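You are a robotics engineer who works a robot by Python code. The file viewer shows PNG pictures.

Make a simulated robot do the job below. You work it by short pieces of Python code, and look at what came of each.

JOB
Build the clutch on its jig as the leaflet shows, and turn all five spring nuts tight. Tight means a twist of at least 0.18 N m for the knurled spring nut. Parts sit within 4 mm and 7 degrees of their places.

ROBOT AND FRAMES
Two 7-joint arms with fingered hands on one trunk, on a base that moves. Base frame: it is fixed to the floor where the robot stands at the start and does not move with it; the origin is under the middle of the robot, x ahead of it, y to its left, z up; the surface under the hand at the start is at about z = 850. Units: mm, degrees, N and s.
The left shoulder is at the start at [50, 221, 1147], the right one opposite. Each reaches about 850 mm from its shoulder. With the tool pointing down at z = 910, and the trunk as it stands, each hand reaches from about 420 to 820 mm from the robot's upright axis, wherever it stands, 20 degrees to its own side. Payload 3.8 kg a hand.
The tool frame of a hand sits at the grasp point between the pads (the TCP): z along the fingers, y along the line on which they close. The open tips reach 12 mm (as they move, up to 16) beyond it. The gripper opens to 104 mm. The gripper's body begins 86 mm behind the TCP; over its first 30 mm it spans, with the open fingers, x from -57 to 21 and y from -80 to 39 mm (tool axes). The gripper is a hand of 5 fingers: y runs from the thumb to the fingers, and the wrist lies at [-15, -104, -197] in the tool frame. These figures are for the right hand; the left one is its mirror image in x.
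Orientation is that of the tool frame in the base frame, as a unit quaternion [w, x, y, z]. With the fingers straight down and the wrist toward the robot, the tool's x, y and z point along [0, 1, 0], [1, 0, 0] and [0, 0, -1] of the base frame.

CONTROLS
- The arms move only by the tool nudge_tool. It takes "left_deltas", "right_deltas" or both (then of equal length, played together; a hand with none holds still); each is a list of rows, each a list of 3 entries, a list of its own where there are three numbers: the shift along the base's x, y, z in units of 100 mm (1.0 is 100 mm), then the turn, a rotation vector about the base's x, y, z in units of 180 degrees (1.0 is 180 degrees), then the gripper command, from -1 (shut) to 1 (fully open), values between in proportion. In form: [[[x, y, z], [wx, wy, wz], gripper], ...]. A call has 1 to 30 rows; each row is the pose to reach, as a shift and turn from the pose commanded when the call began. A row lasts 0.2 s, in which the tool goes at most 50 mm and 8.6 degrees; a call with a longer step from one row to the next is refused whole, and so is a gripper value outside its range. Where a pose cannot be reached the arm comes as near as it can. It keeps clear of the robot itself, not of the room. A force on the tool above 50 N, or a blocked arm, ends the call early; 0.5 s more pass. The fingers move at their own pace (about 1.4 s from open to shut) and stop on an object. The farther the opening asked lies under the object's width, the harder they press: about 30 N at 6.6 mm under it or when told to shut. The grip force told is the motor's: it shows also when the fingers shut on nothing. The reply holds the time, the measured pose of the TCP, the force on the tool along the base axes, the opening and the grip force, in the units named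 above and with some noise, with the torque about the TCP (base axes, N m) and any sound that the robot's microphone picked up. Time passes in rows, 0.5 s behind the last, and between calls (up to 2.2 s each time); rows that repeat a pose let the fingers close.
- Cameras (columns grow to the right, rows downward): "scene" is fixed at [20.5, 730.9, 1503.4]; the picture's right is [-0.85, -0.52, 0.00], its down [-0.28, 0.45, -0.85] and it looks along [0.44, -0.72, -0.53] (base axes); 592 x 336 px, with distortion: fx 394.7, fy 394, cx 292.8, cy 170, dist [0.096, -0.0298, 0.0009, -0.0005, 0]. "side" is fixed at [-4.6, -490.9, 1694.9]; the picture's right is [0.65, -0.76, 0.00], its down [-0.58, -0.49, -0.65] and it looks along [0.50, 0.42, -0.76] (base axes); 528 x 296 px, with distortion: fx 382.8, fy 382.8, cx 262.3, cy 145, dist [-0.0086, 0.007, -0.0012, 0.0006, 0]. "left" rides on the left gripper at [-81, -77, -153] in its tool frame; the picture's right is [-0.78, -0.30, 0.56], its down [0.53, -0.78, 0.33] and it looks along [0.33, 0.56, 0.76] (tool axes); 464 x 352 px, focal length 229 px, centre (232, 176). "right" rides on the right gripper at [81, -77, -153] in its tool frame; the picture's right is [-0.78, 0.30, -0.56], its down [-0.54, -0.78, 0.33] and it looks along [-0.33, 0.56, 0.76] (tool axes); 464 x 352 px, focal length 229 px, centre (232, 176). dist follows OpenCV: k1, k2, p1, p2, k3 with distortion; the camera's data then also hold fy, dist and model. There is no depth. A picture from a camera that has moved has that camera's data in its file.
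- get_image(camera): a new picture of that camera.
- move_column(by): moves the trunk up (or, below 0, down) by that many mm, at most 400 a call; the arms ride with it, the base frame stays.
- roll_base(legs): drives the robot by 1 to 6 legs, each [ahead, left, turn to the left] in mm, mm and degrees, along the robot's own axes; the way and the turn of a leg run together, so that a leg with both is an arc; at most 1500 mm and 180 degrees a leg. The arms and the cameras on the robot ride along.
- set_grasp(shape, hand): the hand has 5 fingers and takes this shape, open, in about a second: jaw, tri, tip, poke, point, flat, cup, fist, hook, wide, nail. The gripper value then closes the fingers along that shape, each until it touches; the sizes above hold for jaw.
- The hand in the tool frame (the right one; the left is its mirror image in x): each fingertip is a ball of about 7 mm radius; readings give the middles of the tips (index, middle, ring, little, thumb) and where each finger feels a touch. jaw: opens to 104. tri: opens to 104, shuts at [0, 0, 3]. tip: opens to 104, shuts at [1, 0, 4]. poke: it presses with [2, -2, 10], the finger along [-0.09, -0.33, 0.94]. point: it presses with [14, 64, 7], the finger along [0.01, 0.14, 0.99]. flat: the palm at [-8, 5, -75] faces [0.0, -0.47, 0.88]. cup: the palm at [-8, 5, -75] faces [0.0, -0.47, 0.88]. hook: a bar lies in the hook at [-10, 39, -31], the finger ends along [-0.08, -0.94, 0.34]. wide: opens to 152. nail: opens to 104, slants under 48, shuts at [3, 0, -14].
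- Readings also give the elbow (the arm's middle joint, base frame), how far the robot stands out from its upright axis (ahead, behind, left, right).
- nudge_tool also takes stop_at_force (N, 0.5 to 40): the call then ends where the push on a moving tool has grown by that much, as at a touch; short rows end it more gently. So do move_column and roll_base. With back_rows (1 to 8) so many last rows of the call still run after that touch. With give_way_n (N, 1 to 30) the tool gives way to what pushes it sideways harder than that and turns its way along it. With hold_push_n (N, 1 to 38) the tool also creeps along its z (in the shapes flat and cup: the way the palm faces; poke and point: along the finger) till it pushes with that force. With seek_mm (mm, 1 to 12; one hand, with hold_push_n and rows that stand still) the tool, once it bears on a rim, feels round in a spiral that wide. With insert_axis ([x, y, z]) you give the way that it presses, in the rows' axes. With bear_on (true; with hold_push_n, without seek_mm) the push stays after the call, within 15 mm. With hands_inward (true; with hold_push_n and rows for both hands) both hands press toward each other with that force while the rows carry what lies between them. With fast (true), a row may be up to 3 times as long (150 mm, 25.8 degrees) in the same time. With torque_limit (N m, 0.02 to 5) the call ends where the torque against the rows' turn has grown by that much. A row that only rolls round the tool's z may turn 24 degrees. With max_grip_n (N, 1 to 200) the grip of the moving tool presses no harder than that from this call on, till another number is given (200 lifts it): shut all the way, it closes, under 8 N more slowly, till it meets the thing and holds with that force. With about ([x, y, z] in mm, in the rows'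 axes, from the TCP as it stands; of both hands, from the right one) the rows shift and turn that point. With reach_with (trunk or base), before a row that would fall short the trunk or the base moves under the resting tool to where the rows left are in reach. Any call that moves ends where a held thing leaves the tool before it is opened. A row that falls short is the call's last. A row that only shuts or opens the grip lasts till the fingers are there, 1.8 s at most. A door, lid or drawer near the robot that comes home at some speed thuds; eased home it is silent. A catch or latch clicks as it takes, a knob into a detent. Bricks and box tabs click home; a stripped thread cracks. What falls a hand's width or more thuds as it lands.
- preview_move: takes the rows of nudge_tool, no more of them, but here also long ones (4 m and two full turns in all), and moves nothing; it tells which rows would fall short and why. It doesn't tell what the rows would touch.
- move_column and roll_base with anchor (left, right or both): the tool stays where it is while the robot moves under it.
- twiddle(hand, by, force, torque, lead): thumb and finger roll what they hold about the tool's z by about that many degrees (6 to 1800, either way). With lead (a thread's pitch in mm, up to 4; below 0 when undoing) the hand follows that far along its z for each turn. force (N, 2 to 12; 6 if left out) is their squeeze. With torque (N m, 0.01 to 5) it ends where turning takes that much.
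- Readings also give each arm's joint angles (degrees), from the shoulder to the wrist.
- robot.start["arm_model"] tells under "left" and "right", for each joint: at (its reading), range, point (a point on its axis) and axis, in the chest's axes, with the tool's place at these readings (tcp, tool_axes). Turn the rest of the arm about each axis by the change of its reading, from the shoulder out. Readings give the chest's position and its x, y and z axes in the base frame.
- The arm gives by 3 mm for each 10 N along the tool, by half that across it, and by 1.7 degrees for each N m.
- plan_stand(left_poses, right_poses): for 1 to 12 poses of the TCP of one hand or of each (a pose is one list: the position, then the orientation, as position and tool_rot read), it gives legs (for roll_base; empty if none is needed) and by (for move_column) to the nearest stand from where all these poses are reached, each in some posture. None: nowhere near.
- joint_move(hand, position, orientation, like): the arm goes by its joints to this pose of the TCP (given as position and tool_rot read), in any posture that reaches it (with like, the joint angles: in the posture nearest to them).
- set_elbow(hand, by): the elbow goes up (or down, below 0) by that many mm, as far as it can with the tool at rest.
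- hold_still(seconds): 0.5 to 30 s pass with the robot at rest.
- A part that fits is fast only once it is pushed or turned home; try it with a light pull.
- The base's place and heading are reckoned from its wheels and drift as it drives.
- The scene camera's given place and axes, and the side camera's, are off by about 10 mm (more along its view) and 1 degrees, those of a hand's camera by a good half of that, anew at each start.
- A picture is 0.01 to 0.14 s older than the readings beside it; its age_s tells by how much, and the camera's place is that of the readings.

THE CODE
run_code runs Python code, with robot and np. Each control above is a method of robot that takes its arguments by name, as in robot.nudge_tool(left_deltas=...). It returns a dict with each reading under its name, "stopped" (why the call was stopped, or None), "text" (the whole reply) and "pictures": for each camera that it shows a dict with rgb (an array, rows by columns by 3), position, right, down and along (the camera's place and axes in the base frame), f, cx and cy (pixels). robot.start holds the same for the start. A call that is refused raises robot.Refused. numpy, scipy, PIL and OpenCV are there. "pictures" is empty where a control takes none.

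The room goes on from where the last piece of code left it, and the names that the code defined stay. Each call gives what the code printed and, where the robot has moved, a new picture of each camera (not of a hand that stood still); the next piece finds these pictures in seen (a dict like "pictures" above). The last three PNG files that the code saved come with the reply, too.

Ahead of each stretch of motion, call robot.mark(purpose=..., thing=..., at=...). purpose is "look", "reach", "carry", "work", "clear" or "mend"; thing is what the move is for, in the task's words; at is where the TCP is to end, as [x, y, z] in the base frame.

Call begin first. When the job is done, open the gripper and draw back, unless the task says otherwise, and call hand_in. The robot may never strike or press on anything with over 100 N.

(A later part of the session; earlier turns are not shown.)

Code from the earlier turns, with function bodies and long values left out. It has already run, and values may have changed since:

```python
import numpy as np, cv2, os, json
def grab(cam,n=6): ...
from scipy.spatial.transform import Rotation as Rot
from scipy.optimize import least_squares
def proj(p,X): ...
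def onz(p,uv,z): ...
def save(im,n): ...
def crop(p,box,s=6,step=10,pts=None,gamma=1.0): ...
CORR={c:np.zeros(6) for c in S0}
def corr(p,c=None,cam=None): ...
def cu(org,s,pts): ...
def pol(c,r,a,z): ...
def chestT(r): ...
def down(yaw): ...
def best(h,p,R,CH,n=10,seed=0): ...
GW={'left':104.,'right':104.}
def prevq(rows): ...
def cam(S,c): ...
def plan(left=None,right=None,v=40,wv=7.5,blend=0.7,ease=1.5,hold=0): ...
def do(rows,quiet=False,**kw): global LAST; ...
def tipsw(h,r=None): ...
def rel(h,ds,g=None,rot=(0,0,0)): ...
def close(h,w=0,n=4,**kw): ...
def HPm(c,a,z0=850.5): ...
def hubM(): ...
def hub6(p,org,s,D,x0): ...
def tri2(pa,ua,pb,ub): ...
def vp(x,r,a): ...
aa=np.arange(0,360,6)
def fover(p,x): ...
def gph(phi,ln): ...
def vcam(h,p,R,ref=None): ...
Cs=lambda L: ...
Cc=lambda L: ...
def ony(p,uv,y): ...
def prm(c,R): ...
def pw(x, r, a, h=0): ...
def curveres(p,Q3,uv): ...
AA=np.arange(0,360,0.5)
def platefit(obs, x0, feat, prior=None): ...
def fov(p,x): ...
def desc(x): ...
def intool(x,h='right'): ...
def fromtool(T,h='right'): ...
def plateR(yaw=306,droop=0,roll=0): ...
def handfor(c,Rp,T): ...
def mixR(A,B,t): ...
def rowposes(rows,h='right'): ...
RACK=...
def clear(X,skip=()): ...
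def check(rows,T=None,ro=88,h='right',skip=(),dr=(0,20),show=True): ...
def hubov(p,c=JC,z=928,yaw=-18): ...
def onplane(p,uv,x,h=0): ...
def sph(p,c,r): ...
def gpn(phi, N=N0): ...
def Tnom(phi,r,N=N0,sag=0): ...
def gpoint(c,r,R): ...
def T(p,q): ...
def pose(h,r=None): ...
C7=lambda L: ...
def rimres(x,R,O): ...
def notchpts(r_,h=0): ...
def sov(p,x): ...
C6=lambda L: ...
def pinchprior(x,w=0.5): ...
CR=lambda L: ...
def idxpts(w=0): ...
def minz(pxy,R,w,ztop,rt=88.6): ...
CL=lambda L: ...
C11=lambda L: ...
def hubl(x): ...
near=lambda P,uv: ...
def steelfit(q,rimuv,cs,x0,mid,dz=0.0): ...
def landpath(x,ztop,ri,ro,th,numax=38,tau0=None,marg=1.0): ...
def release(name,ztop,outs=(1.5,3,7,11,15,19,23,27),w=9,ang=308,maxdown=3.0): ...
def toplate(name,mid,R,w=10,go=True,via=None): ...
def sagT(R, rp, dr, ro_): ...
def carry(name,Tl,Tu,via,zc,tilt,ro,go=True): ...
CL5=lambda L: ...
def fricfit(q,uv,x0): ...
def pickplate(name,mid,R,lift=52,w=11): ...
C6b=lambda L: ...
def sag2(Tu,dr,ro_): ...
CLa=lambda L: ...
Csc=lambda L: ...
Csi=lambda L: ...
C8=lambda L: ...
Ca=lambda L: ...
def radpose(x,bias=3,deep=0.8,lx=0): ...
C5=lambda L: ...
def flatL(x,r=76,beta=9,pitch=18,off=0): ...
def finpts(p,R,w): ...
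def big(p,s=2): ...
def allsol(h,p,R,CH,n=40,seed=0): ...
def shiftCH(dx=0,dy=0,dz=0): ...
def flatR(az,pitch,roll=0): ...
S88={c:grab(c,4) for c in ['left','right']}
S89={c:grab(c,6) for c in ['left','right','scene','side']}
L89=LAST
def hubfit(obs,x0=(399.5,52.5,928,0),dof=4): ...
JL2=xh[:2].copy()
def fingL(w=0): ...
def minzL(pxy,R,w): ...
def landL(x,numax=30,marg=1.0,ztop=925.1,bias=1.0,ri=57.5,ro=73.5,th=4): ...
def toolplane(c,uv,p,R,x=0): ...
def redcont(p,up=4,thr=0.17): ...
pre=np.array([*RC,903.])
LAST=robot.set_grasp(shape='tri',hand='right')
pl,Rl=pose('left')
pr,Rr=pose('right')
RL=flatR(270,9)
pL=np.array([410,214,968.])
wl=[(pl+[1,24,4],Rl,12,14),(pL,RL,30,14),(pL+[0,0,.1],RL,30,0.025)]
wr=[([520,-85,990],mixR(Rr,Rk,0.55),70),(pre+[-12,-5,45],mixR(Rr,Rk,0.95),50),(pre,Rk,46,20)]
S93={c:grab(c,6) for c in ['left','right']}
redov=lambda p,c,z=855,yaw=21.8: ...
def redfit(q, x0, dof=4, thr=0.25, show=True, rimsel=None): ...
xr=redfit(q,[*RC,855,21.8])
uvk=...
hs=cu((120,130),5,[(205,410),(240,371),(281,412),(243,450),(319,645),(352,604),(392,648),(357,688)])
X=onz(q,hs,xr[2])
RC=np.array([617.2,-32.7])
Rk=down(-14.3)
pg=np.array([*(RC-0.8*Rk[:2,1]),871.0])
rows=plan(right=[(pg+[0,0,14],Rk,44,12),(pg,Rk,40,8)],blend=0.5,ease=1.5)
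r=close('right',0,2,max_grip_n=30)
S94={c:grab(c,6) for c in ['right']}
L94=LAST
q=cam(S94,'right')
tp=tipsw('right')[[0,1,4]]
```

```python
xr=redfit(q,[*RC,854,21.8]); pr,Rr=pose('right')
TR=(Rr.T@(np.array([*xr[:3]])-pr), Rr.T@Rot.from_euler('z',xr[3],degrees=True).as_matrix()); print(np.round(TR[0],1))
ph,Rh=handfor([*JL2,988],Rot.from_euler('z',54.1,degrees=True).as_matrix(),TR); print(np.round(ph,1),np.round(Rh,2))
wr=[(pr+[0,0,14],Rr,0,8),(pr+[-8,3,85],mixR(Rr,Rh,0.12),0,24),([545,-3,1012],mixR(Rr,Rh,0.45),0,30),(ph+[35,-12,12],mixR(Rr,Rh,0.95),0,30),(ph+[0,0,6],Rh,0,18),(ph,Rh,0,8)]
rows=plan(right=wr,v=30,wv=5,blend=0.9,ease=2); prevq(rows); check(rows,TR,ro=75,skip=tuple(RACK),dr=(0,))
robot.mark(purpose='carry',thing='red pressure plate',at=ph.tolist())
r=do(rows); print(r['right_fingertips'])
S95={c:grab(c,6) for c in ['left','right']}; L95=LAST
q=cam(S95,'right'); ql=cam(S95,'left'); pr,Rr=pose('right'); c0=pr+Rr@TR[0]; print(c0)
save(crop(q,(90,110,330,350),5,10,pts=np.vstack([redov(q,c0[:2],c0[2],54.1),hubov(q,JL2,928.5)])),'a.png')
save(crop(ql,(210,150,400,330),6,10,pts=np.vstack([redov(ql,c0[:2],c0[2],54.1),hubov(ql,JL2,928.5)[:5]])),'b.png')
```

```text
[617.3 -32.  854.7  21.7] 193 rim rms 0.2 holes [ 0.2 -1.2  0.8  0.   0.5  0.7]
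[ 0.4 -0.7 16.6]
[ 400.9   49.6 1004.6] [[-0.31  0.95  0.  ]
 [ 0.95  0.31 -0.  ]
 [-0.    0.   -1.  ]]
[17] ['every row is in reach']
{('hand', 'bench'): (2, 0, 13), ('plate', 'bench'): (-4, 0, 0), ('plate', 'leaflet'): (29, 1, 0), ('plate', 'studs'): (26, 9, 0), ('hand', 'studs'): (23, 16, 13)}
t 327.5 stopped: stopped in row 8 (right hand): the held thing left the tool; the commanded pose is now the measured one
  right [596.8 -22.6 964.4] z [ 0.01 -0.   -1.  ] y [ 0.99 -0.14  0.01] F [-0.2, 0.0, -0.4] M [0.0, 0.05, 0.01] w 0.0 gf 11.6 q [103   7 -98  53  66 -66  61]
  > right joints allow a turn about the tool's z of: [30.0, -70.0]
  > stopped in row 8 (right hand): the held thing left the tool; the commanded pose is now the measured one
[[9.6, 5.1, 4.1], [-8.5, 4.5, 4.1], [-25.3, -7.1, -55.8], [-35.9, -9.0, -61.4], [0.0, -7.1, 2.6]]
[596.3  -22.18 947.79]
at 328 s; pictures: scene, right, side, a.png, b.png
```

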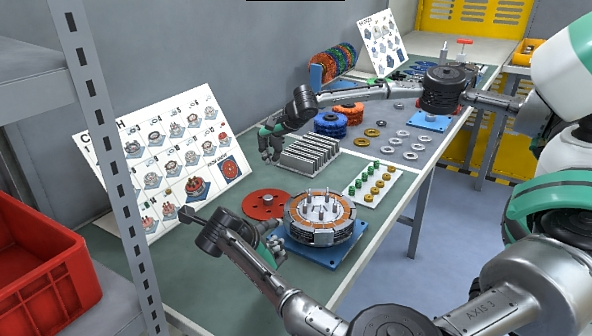

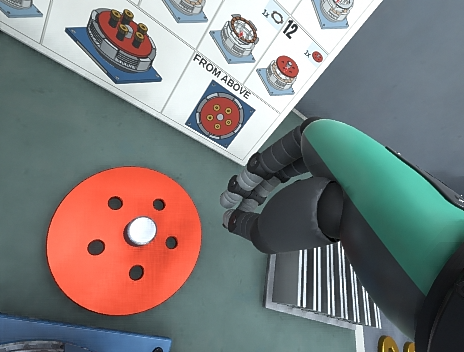

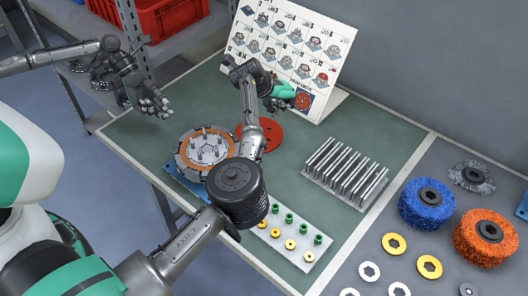

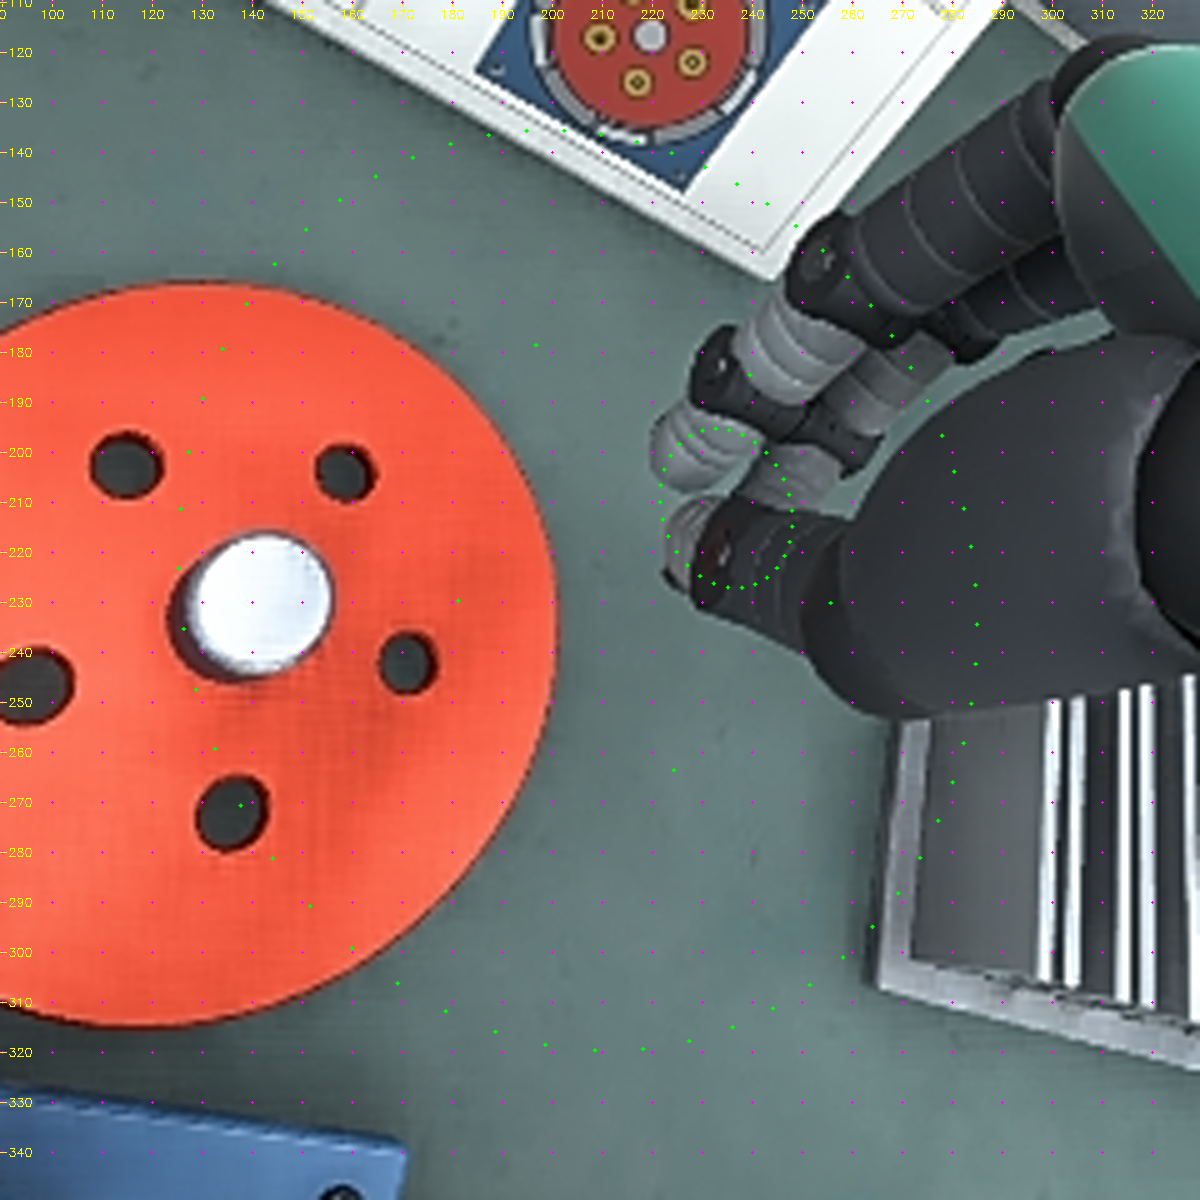

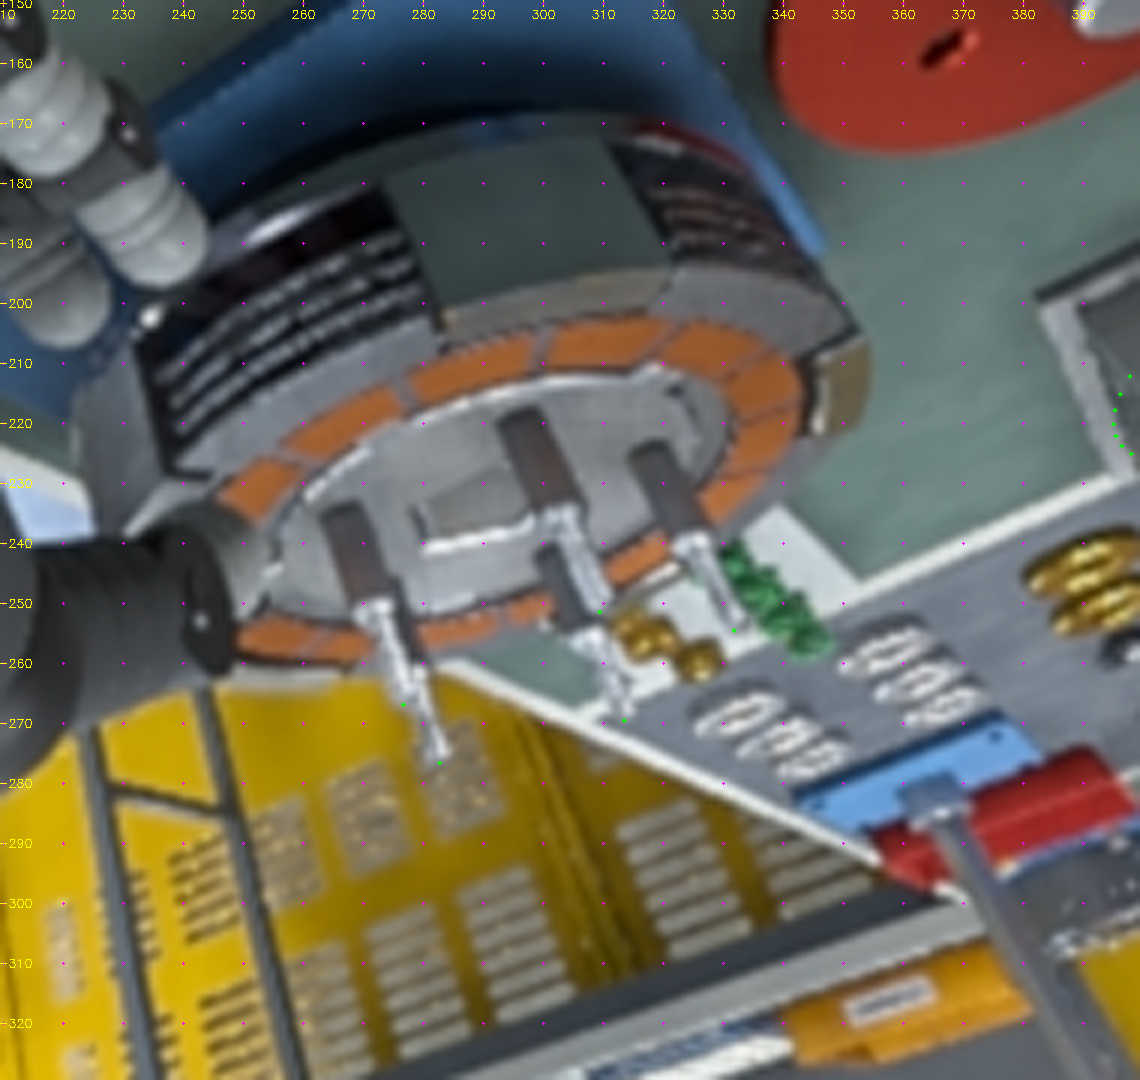

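```python
c0=onz(q,np.array([[132,238.]]),854)[0]; hs=onz(q,cu((90,110),5,[(127,464),(345,472),(408,663),(232,813)]),854); d=hs-c0; y0=np.degrees(np.arctan2(d[:,1],d[:,0]))%72; print(c0,y0)
xr=redfit(q,[*c0,np.median(y0)]); xr6=redfit(q,xr,6)
uvk=cu((90,110),5,[(188,615),(205,562),(262,533),(315,552),(333,598),(313,650),(256,676),(205,659)])
for z in (873,875,877): 
    X=onz(q,uvk,z)[:,:2]; s=least_squares(lambda x:np.hypot(*(X-x[:2]).T)-x[2],[*xr[:2],12]); print(z,np.round(s.x,1))
S95['scene']=grab('scene',4); S95['side']=grab('side',4)
save(crop(cam(S95,'scene'),(220,160,380,280),6,10,pts=redov(cam(S95,'scene'),xr[:2],xr[2],xr[3])),'a.png')
save(crop(cam(S88,'right'),(60,35,135,105),14,10),'b.png')
CH=chestT(LAST)
for yaw in xr[3]-54+72*np.arange(-1,3): print(round(yaw),round(best('right',[*xr[:2],871],down(yaw),CH,10)[0]))
for yaw in (0,72): print(yaw,round(best('right',[400,50,949],down(yaw),CH,10)[0]))
```

```text
[574.01  23.81 854.  ] [45.98 55.56 65.15 64.31]
[580.7  21.  853.7  55.9] 150 rim rms 0.09 holes [-0.  -1.  -0.3 -0.1  0.   0.5]
[580.6  20.8 853.6  56.2   0.4  -0.5] 219 rim rms 0.09 holes [ 0.1 -0.8  1.1 -0.2 -0.3 -0.1 -0.   0.6  0.8  0.7]
873 [580.5  20.8  13.8]
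875 [580.1  21.2  13.7]
877 [579.7  21.6  13.6]
-70 -40
2 19
74 -17
146 -112
0 13
72 33
at 328 s; pictures: a.png, b.png
```

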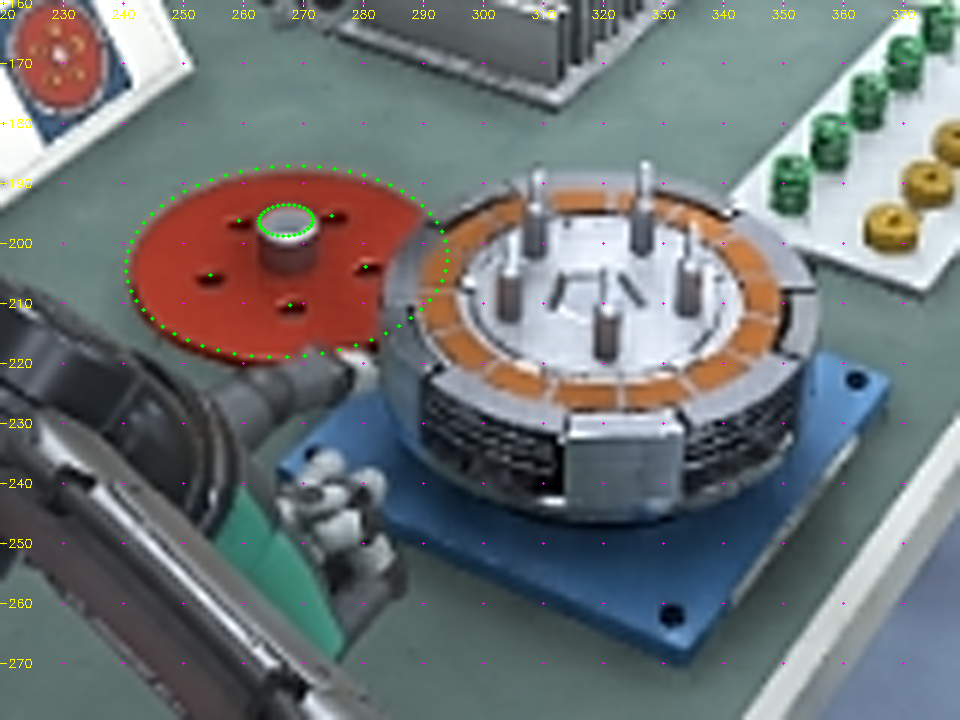

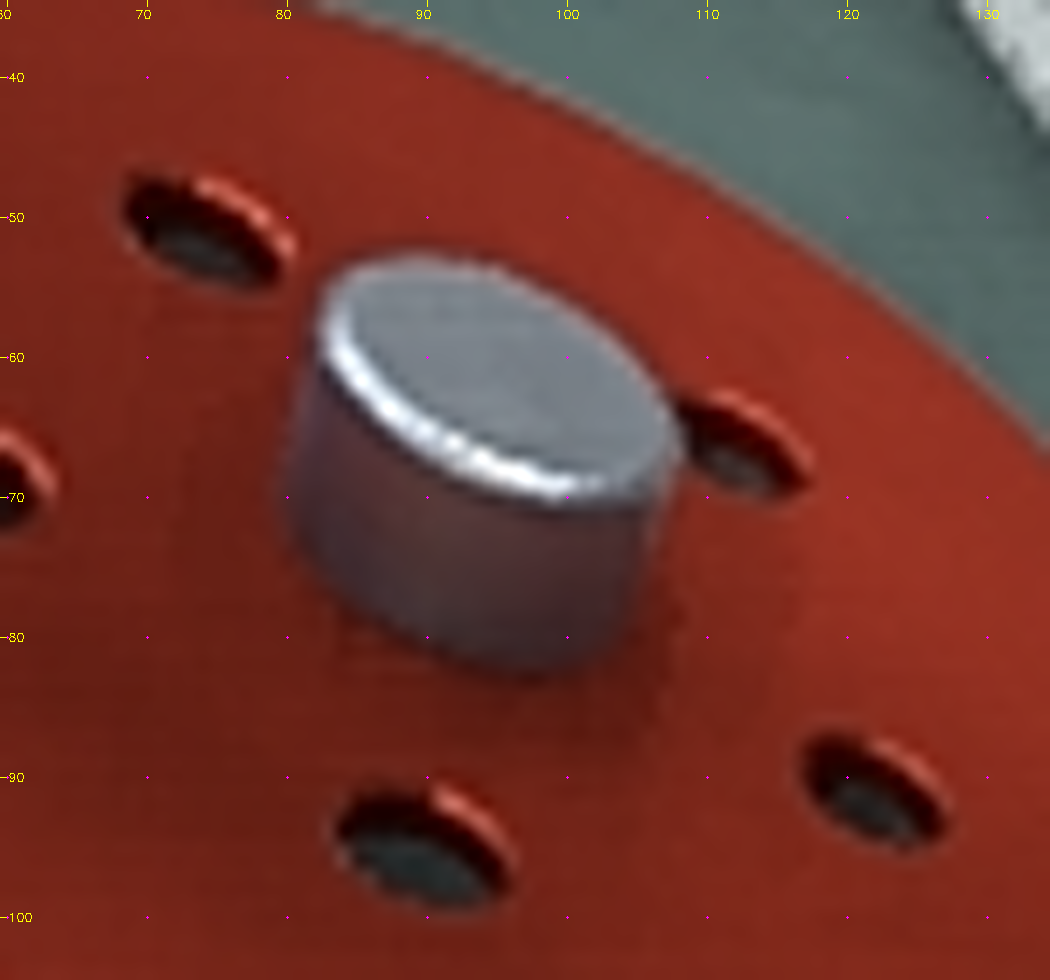

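```python
RC=np.array([580.4,21.0]); Rk=down(1.9); pg=np.array([*(RC+1.0*Rk[:2,0]-1.3*Rk[:2,1]),869.3])
robot.mark(purpose='mend',thing='red pressure plate',at=pg.tolist())
LAST=robot.set_grasp(shape='tip',hand='right'); GW['right']=104
rows=plan(right=[(pg+[2,-5,52],Rk,60,22),(pg+[0,0,22],Rk,46,14),(pg,Rk,42,8)],blend=0.7,ease=1.5); prevq(rows); r=do(rows,max_grip_n=200); print(r['right_fingertips'])
S96={c:grab(c,6) for c in ['right']}; L96=LAST
q=cam(S96,'right'); tp=tipsw('right')[[0,4]]
xr=redfit(q,[*RC,854,55.9]); pr,Rr=pose('right'); print('plate in tool',np.round(Rr.T@(xr[:3]-pr),1))
save(crop(q,(160,130,320,290),7,10,pts=np.vstack([redov(q,xr[:2],xr[2],xr[3]),proj(q,tp)])),'a.png')
```

```text
[10] ['every row is in reach']
t 331.0 stopped: None
  right [579.4  22.4 869.2] z [ 0. -0. -1.] y [1.   0.03 0.  ] F [1.3, 0.0, 0.3] M [-0.03, -0.08, 0.0] w 40.0 gf 0.0 q [  94    3 -101   51   63  -55   58]
  > right_touch: [[3.2, 31.4, 12.1], -, -, -, -]
  > right joints allow a turn about the tool's z of: [30.0, -50.0]
[[0.6, 29.5, 3.6], [-9.2, -4.2, -46.5], [-25.3, -7.1, -55.8], [-36.5, -8.2, -61.8], [0.1, -29.2, 3.1]]
[580.6  22.4 854.   56.6] 196 rim rms 0.26 holes [0.7 0.1 0.2 1. ]
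plate in tool [ 0.   1.2 15.2]
at 331 s; pictures: scene, right, side, a.png
```

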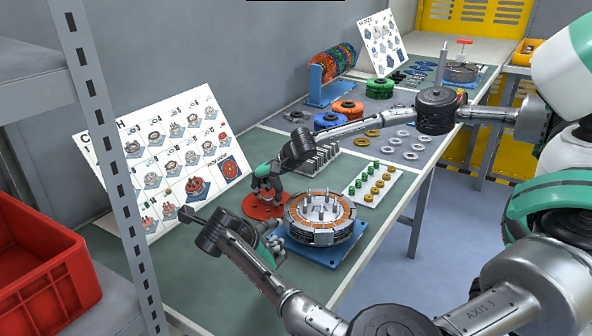

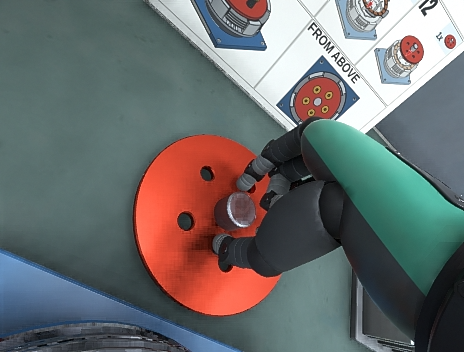

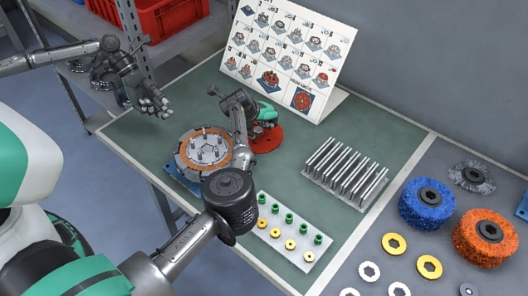

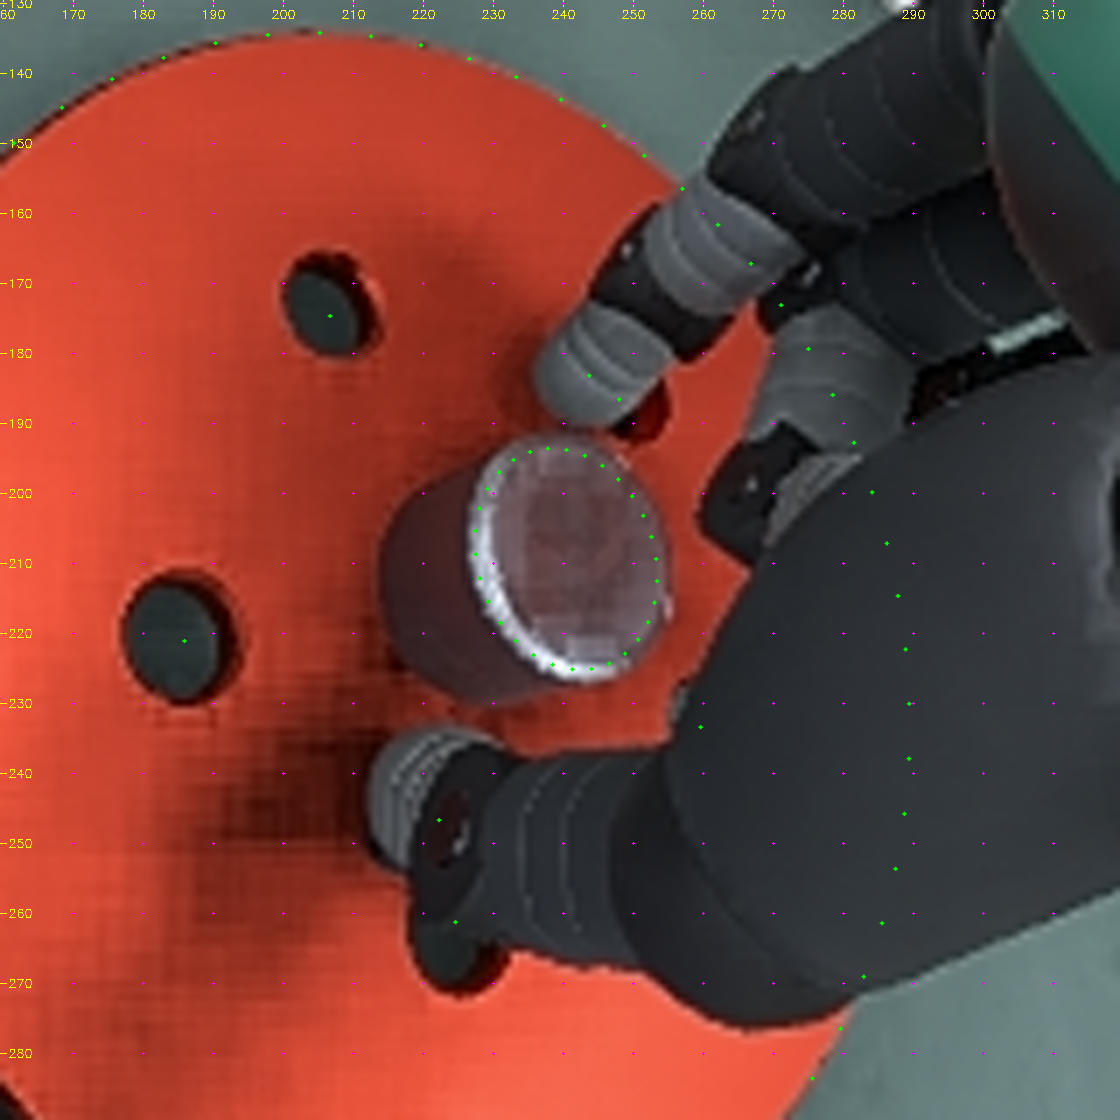

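```python
r=do(rel('right',[(0,0.5,1.0),(0,0.8,1.5),(0,0.8,1.5),(0,0.8,1.5),(0,0.8,1.5)],g=0),max_grip_n=7.5); print(r['right_fingertips'])
S97={c:grab(c,4) for c in ['right']}
q=cam(S97,'right'); tp=tipsw('right')[[0,4]]
xr=redfit(q,[*RC,854,55.9]); pr,Rr=pose('right'); print('plate in tool',np.round(Rr.T@(xr[:3]-pr),1))
save(crop(q,(160,130,320,290),7,10,pts=np.vstack([proj(q,tp)])),'a.png')
```

```text
t 333.2 stopped: None
  right [579.9  24.7 870.8] z [ 0. -0. -1.] y [ 1.    0.03 -0.  ] F [0.4, -0.3, -0.1] M [-0.01, -0.02, -0.03] w 23.8 gf 7.6 q [  94    3 -101   51   63  -56   58]
  > left_mean force: [-0.1, -0.14, -0.07]
  > right_mean force: [-0.37, -0.8, -0.11]
  > right_touch: [[0.0, 13.1, 4.1], -, -, -, [0.0, -15.2, 2.8]]
  > right joints allow a turn about the tool's z of: [30.0, -50.0]
[[0.9, 18.1, 4.0], [-8.3, -3.6, -58.5], [-24.7, -5.7, -64.3], [-35.8, -6.7, -69.5], [0.2, -20.4, 2.6]]
[581.   21.4 854.3  56.9] 195 rim rms 0.27 holes [ 0.1 -0.9  0.8 -0.   0.4  0.8]
plate in tool [-3.3  1.  16.5]
at 333 s; pictures: scene, right, side, a.png
```

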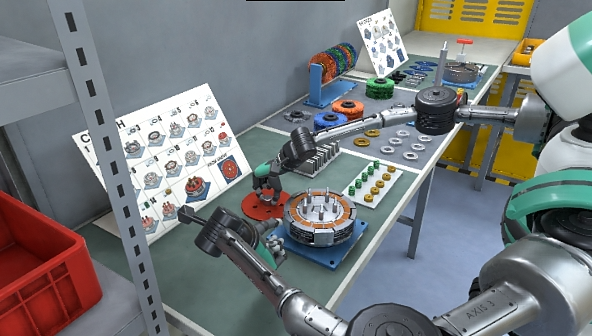

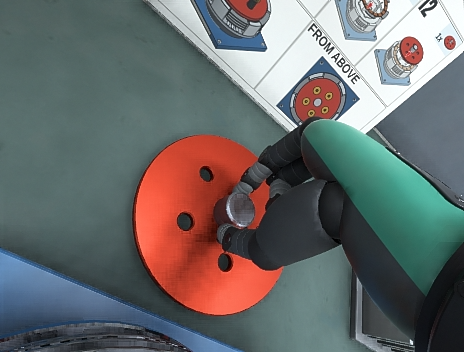

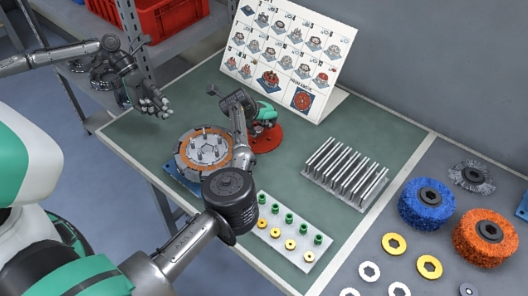

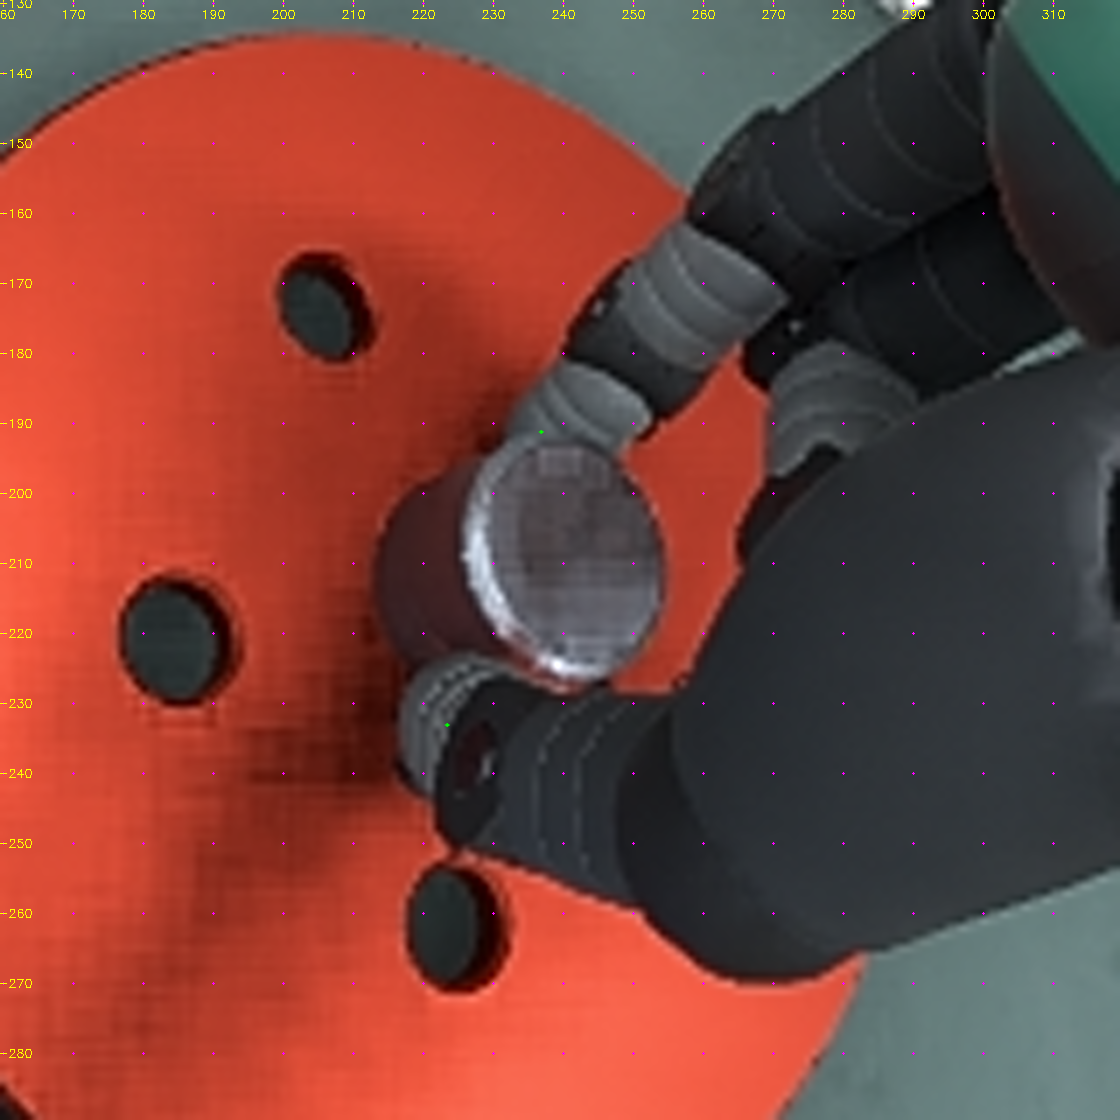

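```python
r=close('right',0,2,max_grip_n=16); print(r['right_fingertips'])
r=do(rel('right',[(0,0,2),(0,0,5),(0,0,7),(0,0,7),(0,0,7),(0,0,7)],g=0)); print(r['right_fingertips'])
S98={c:grab(c,4) for c in ['right']}
q=cam(S98,'right'); tp=tipsw('right')[[0,4]]
xr=redfit(q,[*RC,860,55.9],6); pr,Rr=pose('right'); print('plate in tool',np.round(Rr.T@(xr[:3]-pr),1))
save(crop(q,(160,130,320,290),7,10,pts=np.vstack([proj(q,tp)])),'a.png')
```

```text
t 333.9 stopped: None
  right [580.   24.8 871. ] z [ 0. -0. -1.] y [1.   0.03 0.  ] F [0.2, -0.5, -0.9] M [-0.01, -0.01, -0.02] w 21.5 gf 15.8 q [  94    3 -101   51   63  -56   58]
  > left_mean force: [-0.32, 0.03, 0.13]
  > right_mean force: [0.22, 0.03, 0.17]
  > right_touch: [[1.1, 14.1, 4.0], -, -, -, [-0.2, -14.4, 2.3]]
  > right joints allow a turn about the tool's z of: [30.0, -50.0]
[[0.9, 18.1, 4.0], [-8.1, -3.0, -57.7], [-25.7, -4.2, -65.1], [-36.6, -5.8, -69.8], [1.0, -18.7, 3.4]]
t 335.4 stopped: None
  right [578.9  23.3 878.5] z [ 0. -0. -1.] y [1.   0.03 0.  ] F [-0.4, -0.3, -4.2] M [0.01, -0.01, 0.02] w 21.6 gf 16.3 q [  95    4 -100   52   63  -56   58]
  > left_mean force: [-0.06, 0.0, 0.15]
  > right_mean force: [-0.13, -0.31, -3.58]
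  > right_touch: [[1.7, 13.8, 3.8], -, -, -, [-0.6, -14.1, 3.0]]
  > right joints allow a turn about the tool's z of: [30.0, -50.0]
[[0.9, 18.1, 4.0], [-8.1, -3.0, -57.7], [-25.7, -4.2, -65.1], [-36.6, -5.8, -69.8], [1.0, -18.7, 3.4]]
[580.1  22.3 861.8  57.5  -0.3   0.4] 196 rim rms 0.21 holes [ 0.4 -0.5  0.7 -0.   0.2  0.9]
plate in tool [-0.9  1.2 16.7]
at 335 s; pictures: scene, right, side, a.png
```

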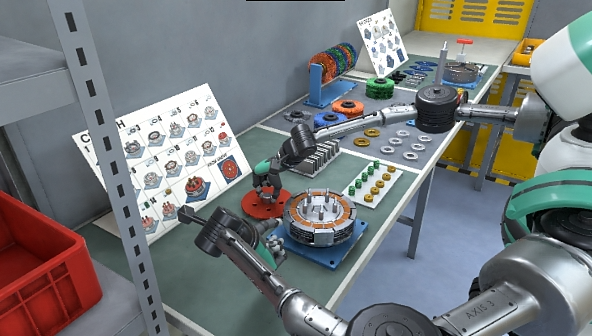

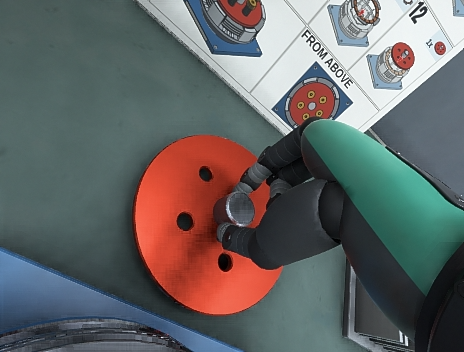

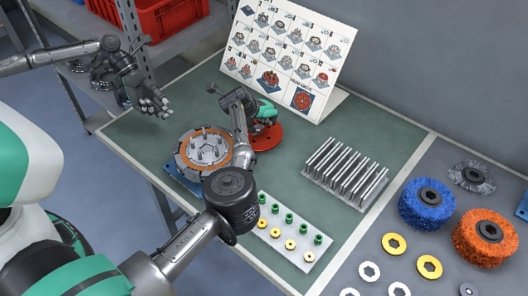

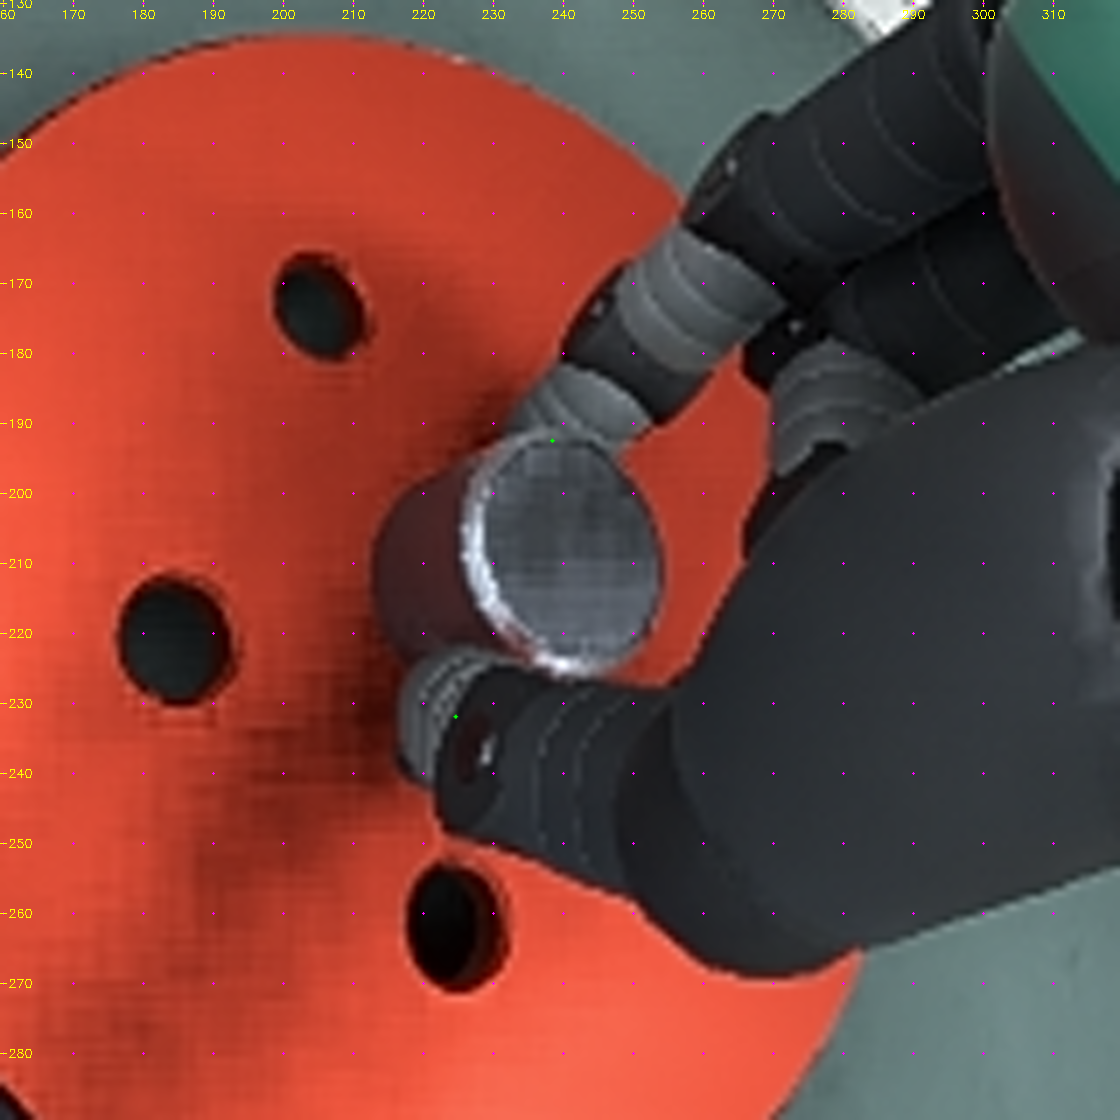

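```python
rs=[robot.get_image(camera='right') for i in range(8)]
print(list(rs[0].keys())); 
P=np.array([r_['pictures']['right']['position'] for r_ in rs]); A=np.array([r_['pictures']['right']['along'] for r_ in rs]); print(np.round(P,2)); print(np.round(A,4))
print(rs[0]['text'][:600]); print(CORR)
for S,L in ((S94,L94),(S95,L95),(S96,L96),(S98,LAST)):
    p,R=pose('right',L); c=S['right']; print(np.round(R.T@(np.array(c['position'])-p),2),np.round(R.T@np.array(c['along']),4),np.round(R.T@np.array(c['right']),4))
```

```text
['stopped', 'text', 'taken', 'pictures']
[[ 499.4  102.6 1031.7]
 [ 499.4  102.6 1031.7]
 [ 499.4  102.6 1031.7]
 [ 499.4  102.6 1031.7]
 [ 499.4  102.6 1031.7]
 [ 499.4  102.6 1031.7]
 [ 499.4  102.6 1031.7]
 [ 499.4  102.6 1031.7]]
[[ 0.57 -0.32 -0.76]
 [ 0.57 -0.32 -0.76]
 [ 0.57 -0.32 -0.76]
 [ 0.57 -0.32 -0.76]
 [ 0.57 -0.32 -0.76]
 [ 0.57 -0.32 -0.76]
 [ 0.57 -0.32 -0.76]
 [ 0.57 -0.32 -0.76]]
taken
{'scene': array([-12.02, -11.4 ,  -3.88,  -0.52,   1.12,   0.68]), 'side': array([-1.68, -1.05, -9.55, -0.26,  0.05, -0.22]), 'left': array([-1.04,  2.79, 10.55,  0.8 , -0.16, -0.22]), 'right': array([-0.76,  4.89,  5.3 ,  0.75,  0.5 ,  0.46])}
[  80.23  -77.1  -153.85] [-0.33  0.56  0.76] [-0.78  0.3  -0.56]
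[  80.42  -75.69 -153.94] [-0.34  0.56  0.76] [-0.78  0.29 -0.56]
[  82.47  -76.91 -153.93] [-0.33  0.56  0.76] [-0.78  0.3  -0.56]
[  80.86  -77.02 -153.65] [-0.33  0.56  0.76] [-0.78  0.3  -0.55]
at 335 s; pictures: none, as the robot has not moved
```

```python
def _ct(h,items):
    P=[];Rs=[]
    for c,(p,R) in items: P.append(R.T@(np.array(c['position'])-p)); Rs.append(np.array([c['right'],c['down'],c['along']])@R)
    u,s,vt=np.linalg.svd(np.mean(Rs,0)); return np.mean(P,0),u@vt
CT={'right':_ct('right',[(S['right'],pose('right',L)) for S,L in ((S89,L89),(S94,L94),(S95,L95),(S96,L96),(S98,LAST))]),'left':_ct('left',[(S['left'],pose('left',L)) for S,L in ((S89,L89),(S95,L95))])}
CT['right']=(np.array([81,-77,-153.5]),CT['right'][1]); CT['left']=(np.array([-81,-77,-153.5]),CT['left'][1]); print(CT)
def wcam(img,h,p=None,R=None):
    # the hand camera placed by a given tool pose
    if p is None: p,R=pose(h)
    d=dict(img,cam=h); d['position']=p+R@CT[h][0]; d['right'],d['down'],d['along']=CT[h][1]@R.T; return corr(d)
for S in (S97,S98):
    q=wcam(S['right'],'right',np.array([0,0,871.]),down(0)); xr=redfit(q,[0,0,854.3,55],4); xr6=redfit(q,xr,6)
TR=(down(0).T@(xr[:3]-[0,0,871.]), down(0).T@Rot.from_euler('z',xr[3],degrees=True).as_matrix()); print(np.round(TR[0],1))
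pr,Rr=pose('right')
ph,Rh=handfor([*JL2,985],Rot.from_euler('z',54.1,degrees=True).as_matrix(),TR); print(np.round(ph,1),np.round(Rh,2))
wr=[(pr+[0,0,50],Rr,0,16),(pr+[-18,4,118],mixR(Rr,Rh,0.2),0,20),([490,38,1015],mixR(Rr,Rh,0.7),0,22),(ph+[12,-2,10],Rh,0,20),(ph,Rh,0,8)]
rows=plan(right=wr,v=24,wv=5,blend=0.9,ease=2.5); prevq(rows); check(rows,TR,ro=75,skip=tuple(RACK),dr=(0,))
robot.mark(purpose='carry',thing='red pressure plate',at=ph.tolist())
r=do(rows); print(r['right_fingertips'])
S99={c:grab(c,6) for c in ['left','right']}; L99=LAST
q=wcam(S99['right'],'right'); ql=cam(S99,'left'); pr,Rr=pose('right'); c0=pr+Rr@TR[0]; print(c0)
save(crop(q,(90,110,330,350),5,10,pts=np.vstack([redov(q,c0[:2],c0[2],54.1),hubov(q,JL2,928.5)])),'a.png')
save(crop(ql,(210,150,400,330),6,10,pts=np.vstack([redov(ql,c0[:2],c0[2],54.1),hubov(ql,JL2,928.5)[:5]])),'b.png')
```

```text
{'right': (array([  81. ,  -77. , -153.5]), array([[-0.78,  0.3 , -0.56],
       [-0.53, -0.78,  0.33],
       [-0.33,  0.56,  0.76]])), 'left': (array([ -81. ,  -77. , -153.5]), array([[-0.78, -0.3 ,  0.56],
       [ 0.53, -0.78,  0.33],
       [ 0.33,  0.56,  0.76]]))}
[  1.3  -1.6 854.9  55.4] 196 rim rms 0.24 holes [ 0.2 -1.   0.7 -0.   0.3  0.8]
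[  1.4  -1.7 854.8  55.4  -0.5  -0.1] 195 rim rms 0.21 holes [ 0.2 -1.1  0.6 -0.   0.2  0.9]
[  1.3  -1.5 854.5  55.7] 196 rim rms 0.21 holes [ 0.1 -0.3  0.7 -0.   0.5  0.9]
[  1.4  -1.3 854.5  55.9  -0.3   0.4] 195 rim rms 0.2 holes [ 0.4 -0.5  0.7 -0.   0.2  0.9]
[-1.5  1.3 16.5]
[ 398.8   51.2 1001.5] [[ 0.03  1.    0.  ]
 [ 1.   -0.03  0.  ]
 [ 0.    0.   -1.  ]]
[19] ['every row is in reach']
{('hand', 'bench'): (10, 0, 13), ('plate', 'basket'): (15, 5, 0), ('plate', 'bench'): (4, 0, 0), ('plate', 'studs'): (21, 9, 0), ('hand', 'studs'): (20, 18, 13)}
t 339.7 stopped: None
  right [ 398.5   51.5 1002.2] z [ 0.  0. -1.] y [ 1.   -0.02  0.  ] F [-0.5, -0.2, -2.9] M [-0.01, -0.02, 0.02] w 21.5 gf 15.8 q [113  17 -98 101  67 -81  88]
  > right_touch: [[1.3, 14.1, 3.9], -, -, -, [-0.6, -13.9, 2.9]]
  > right joints allow a turn about the tool's z of: [100.0, -160.0]
[[0.9, 18.1, 4.0], [-8.1, -3.0, -57.7], [-25.7, -4.2, -65.1], [-36.6, -5.8, -69.8], [0.2, -19.4, 3.1]]
[399.8   50.07 985.66]
at 340 s; pictures: scene, right, side, a.png, b.png
```

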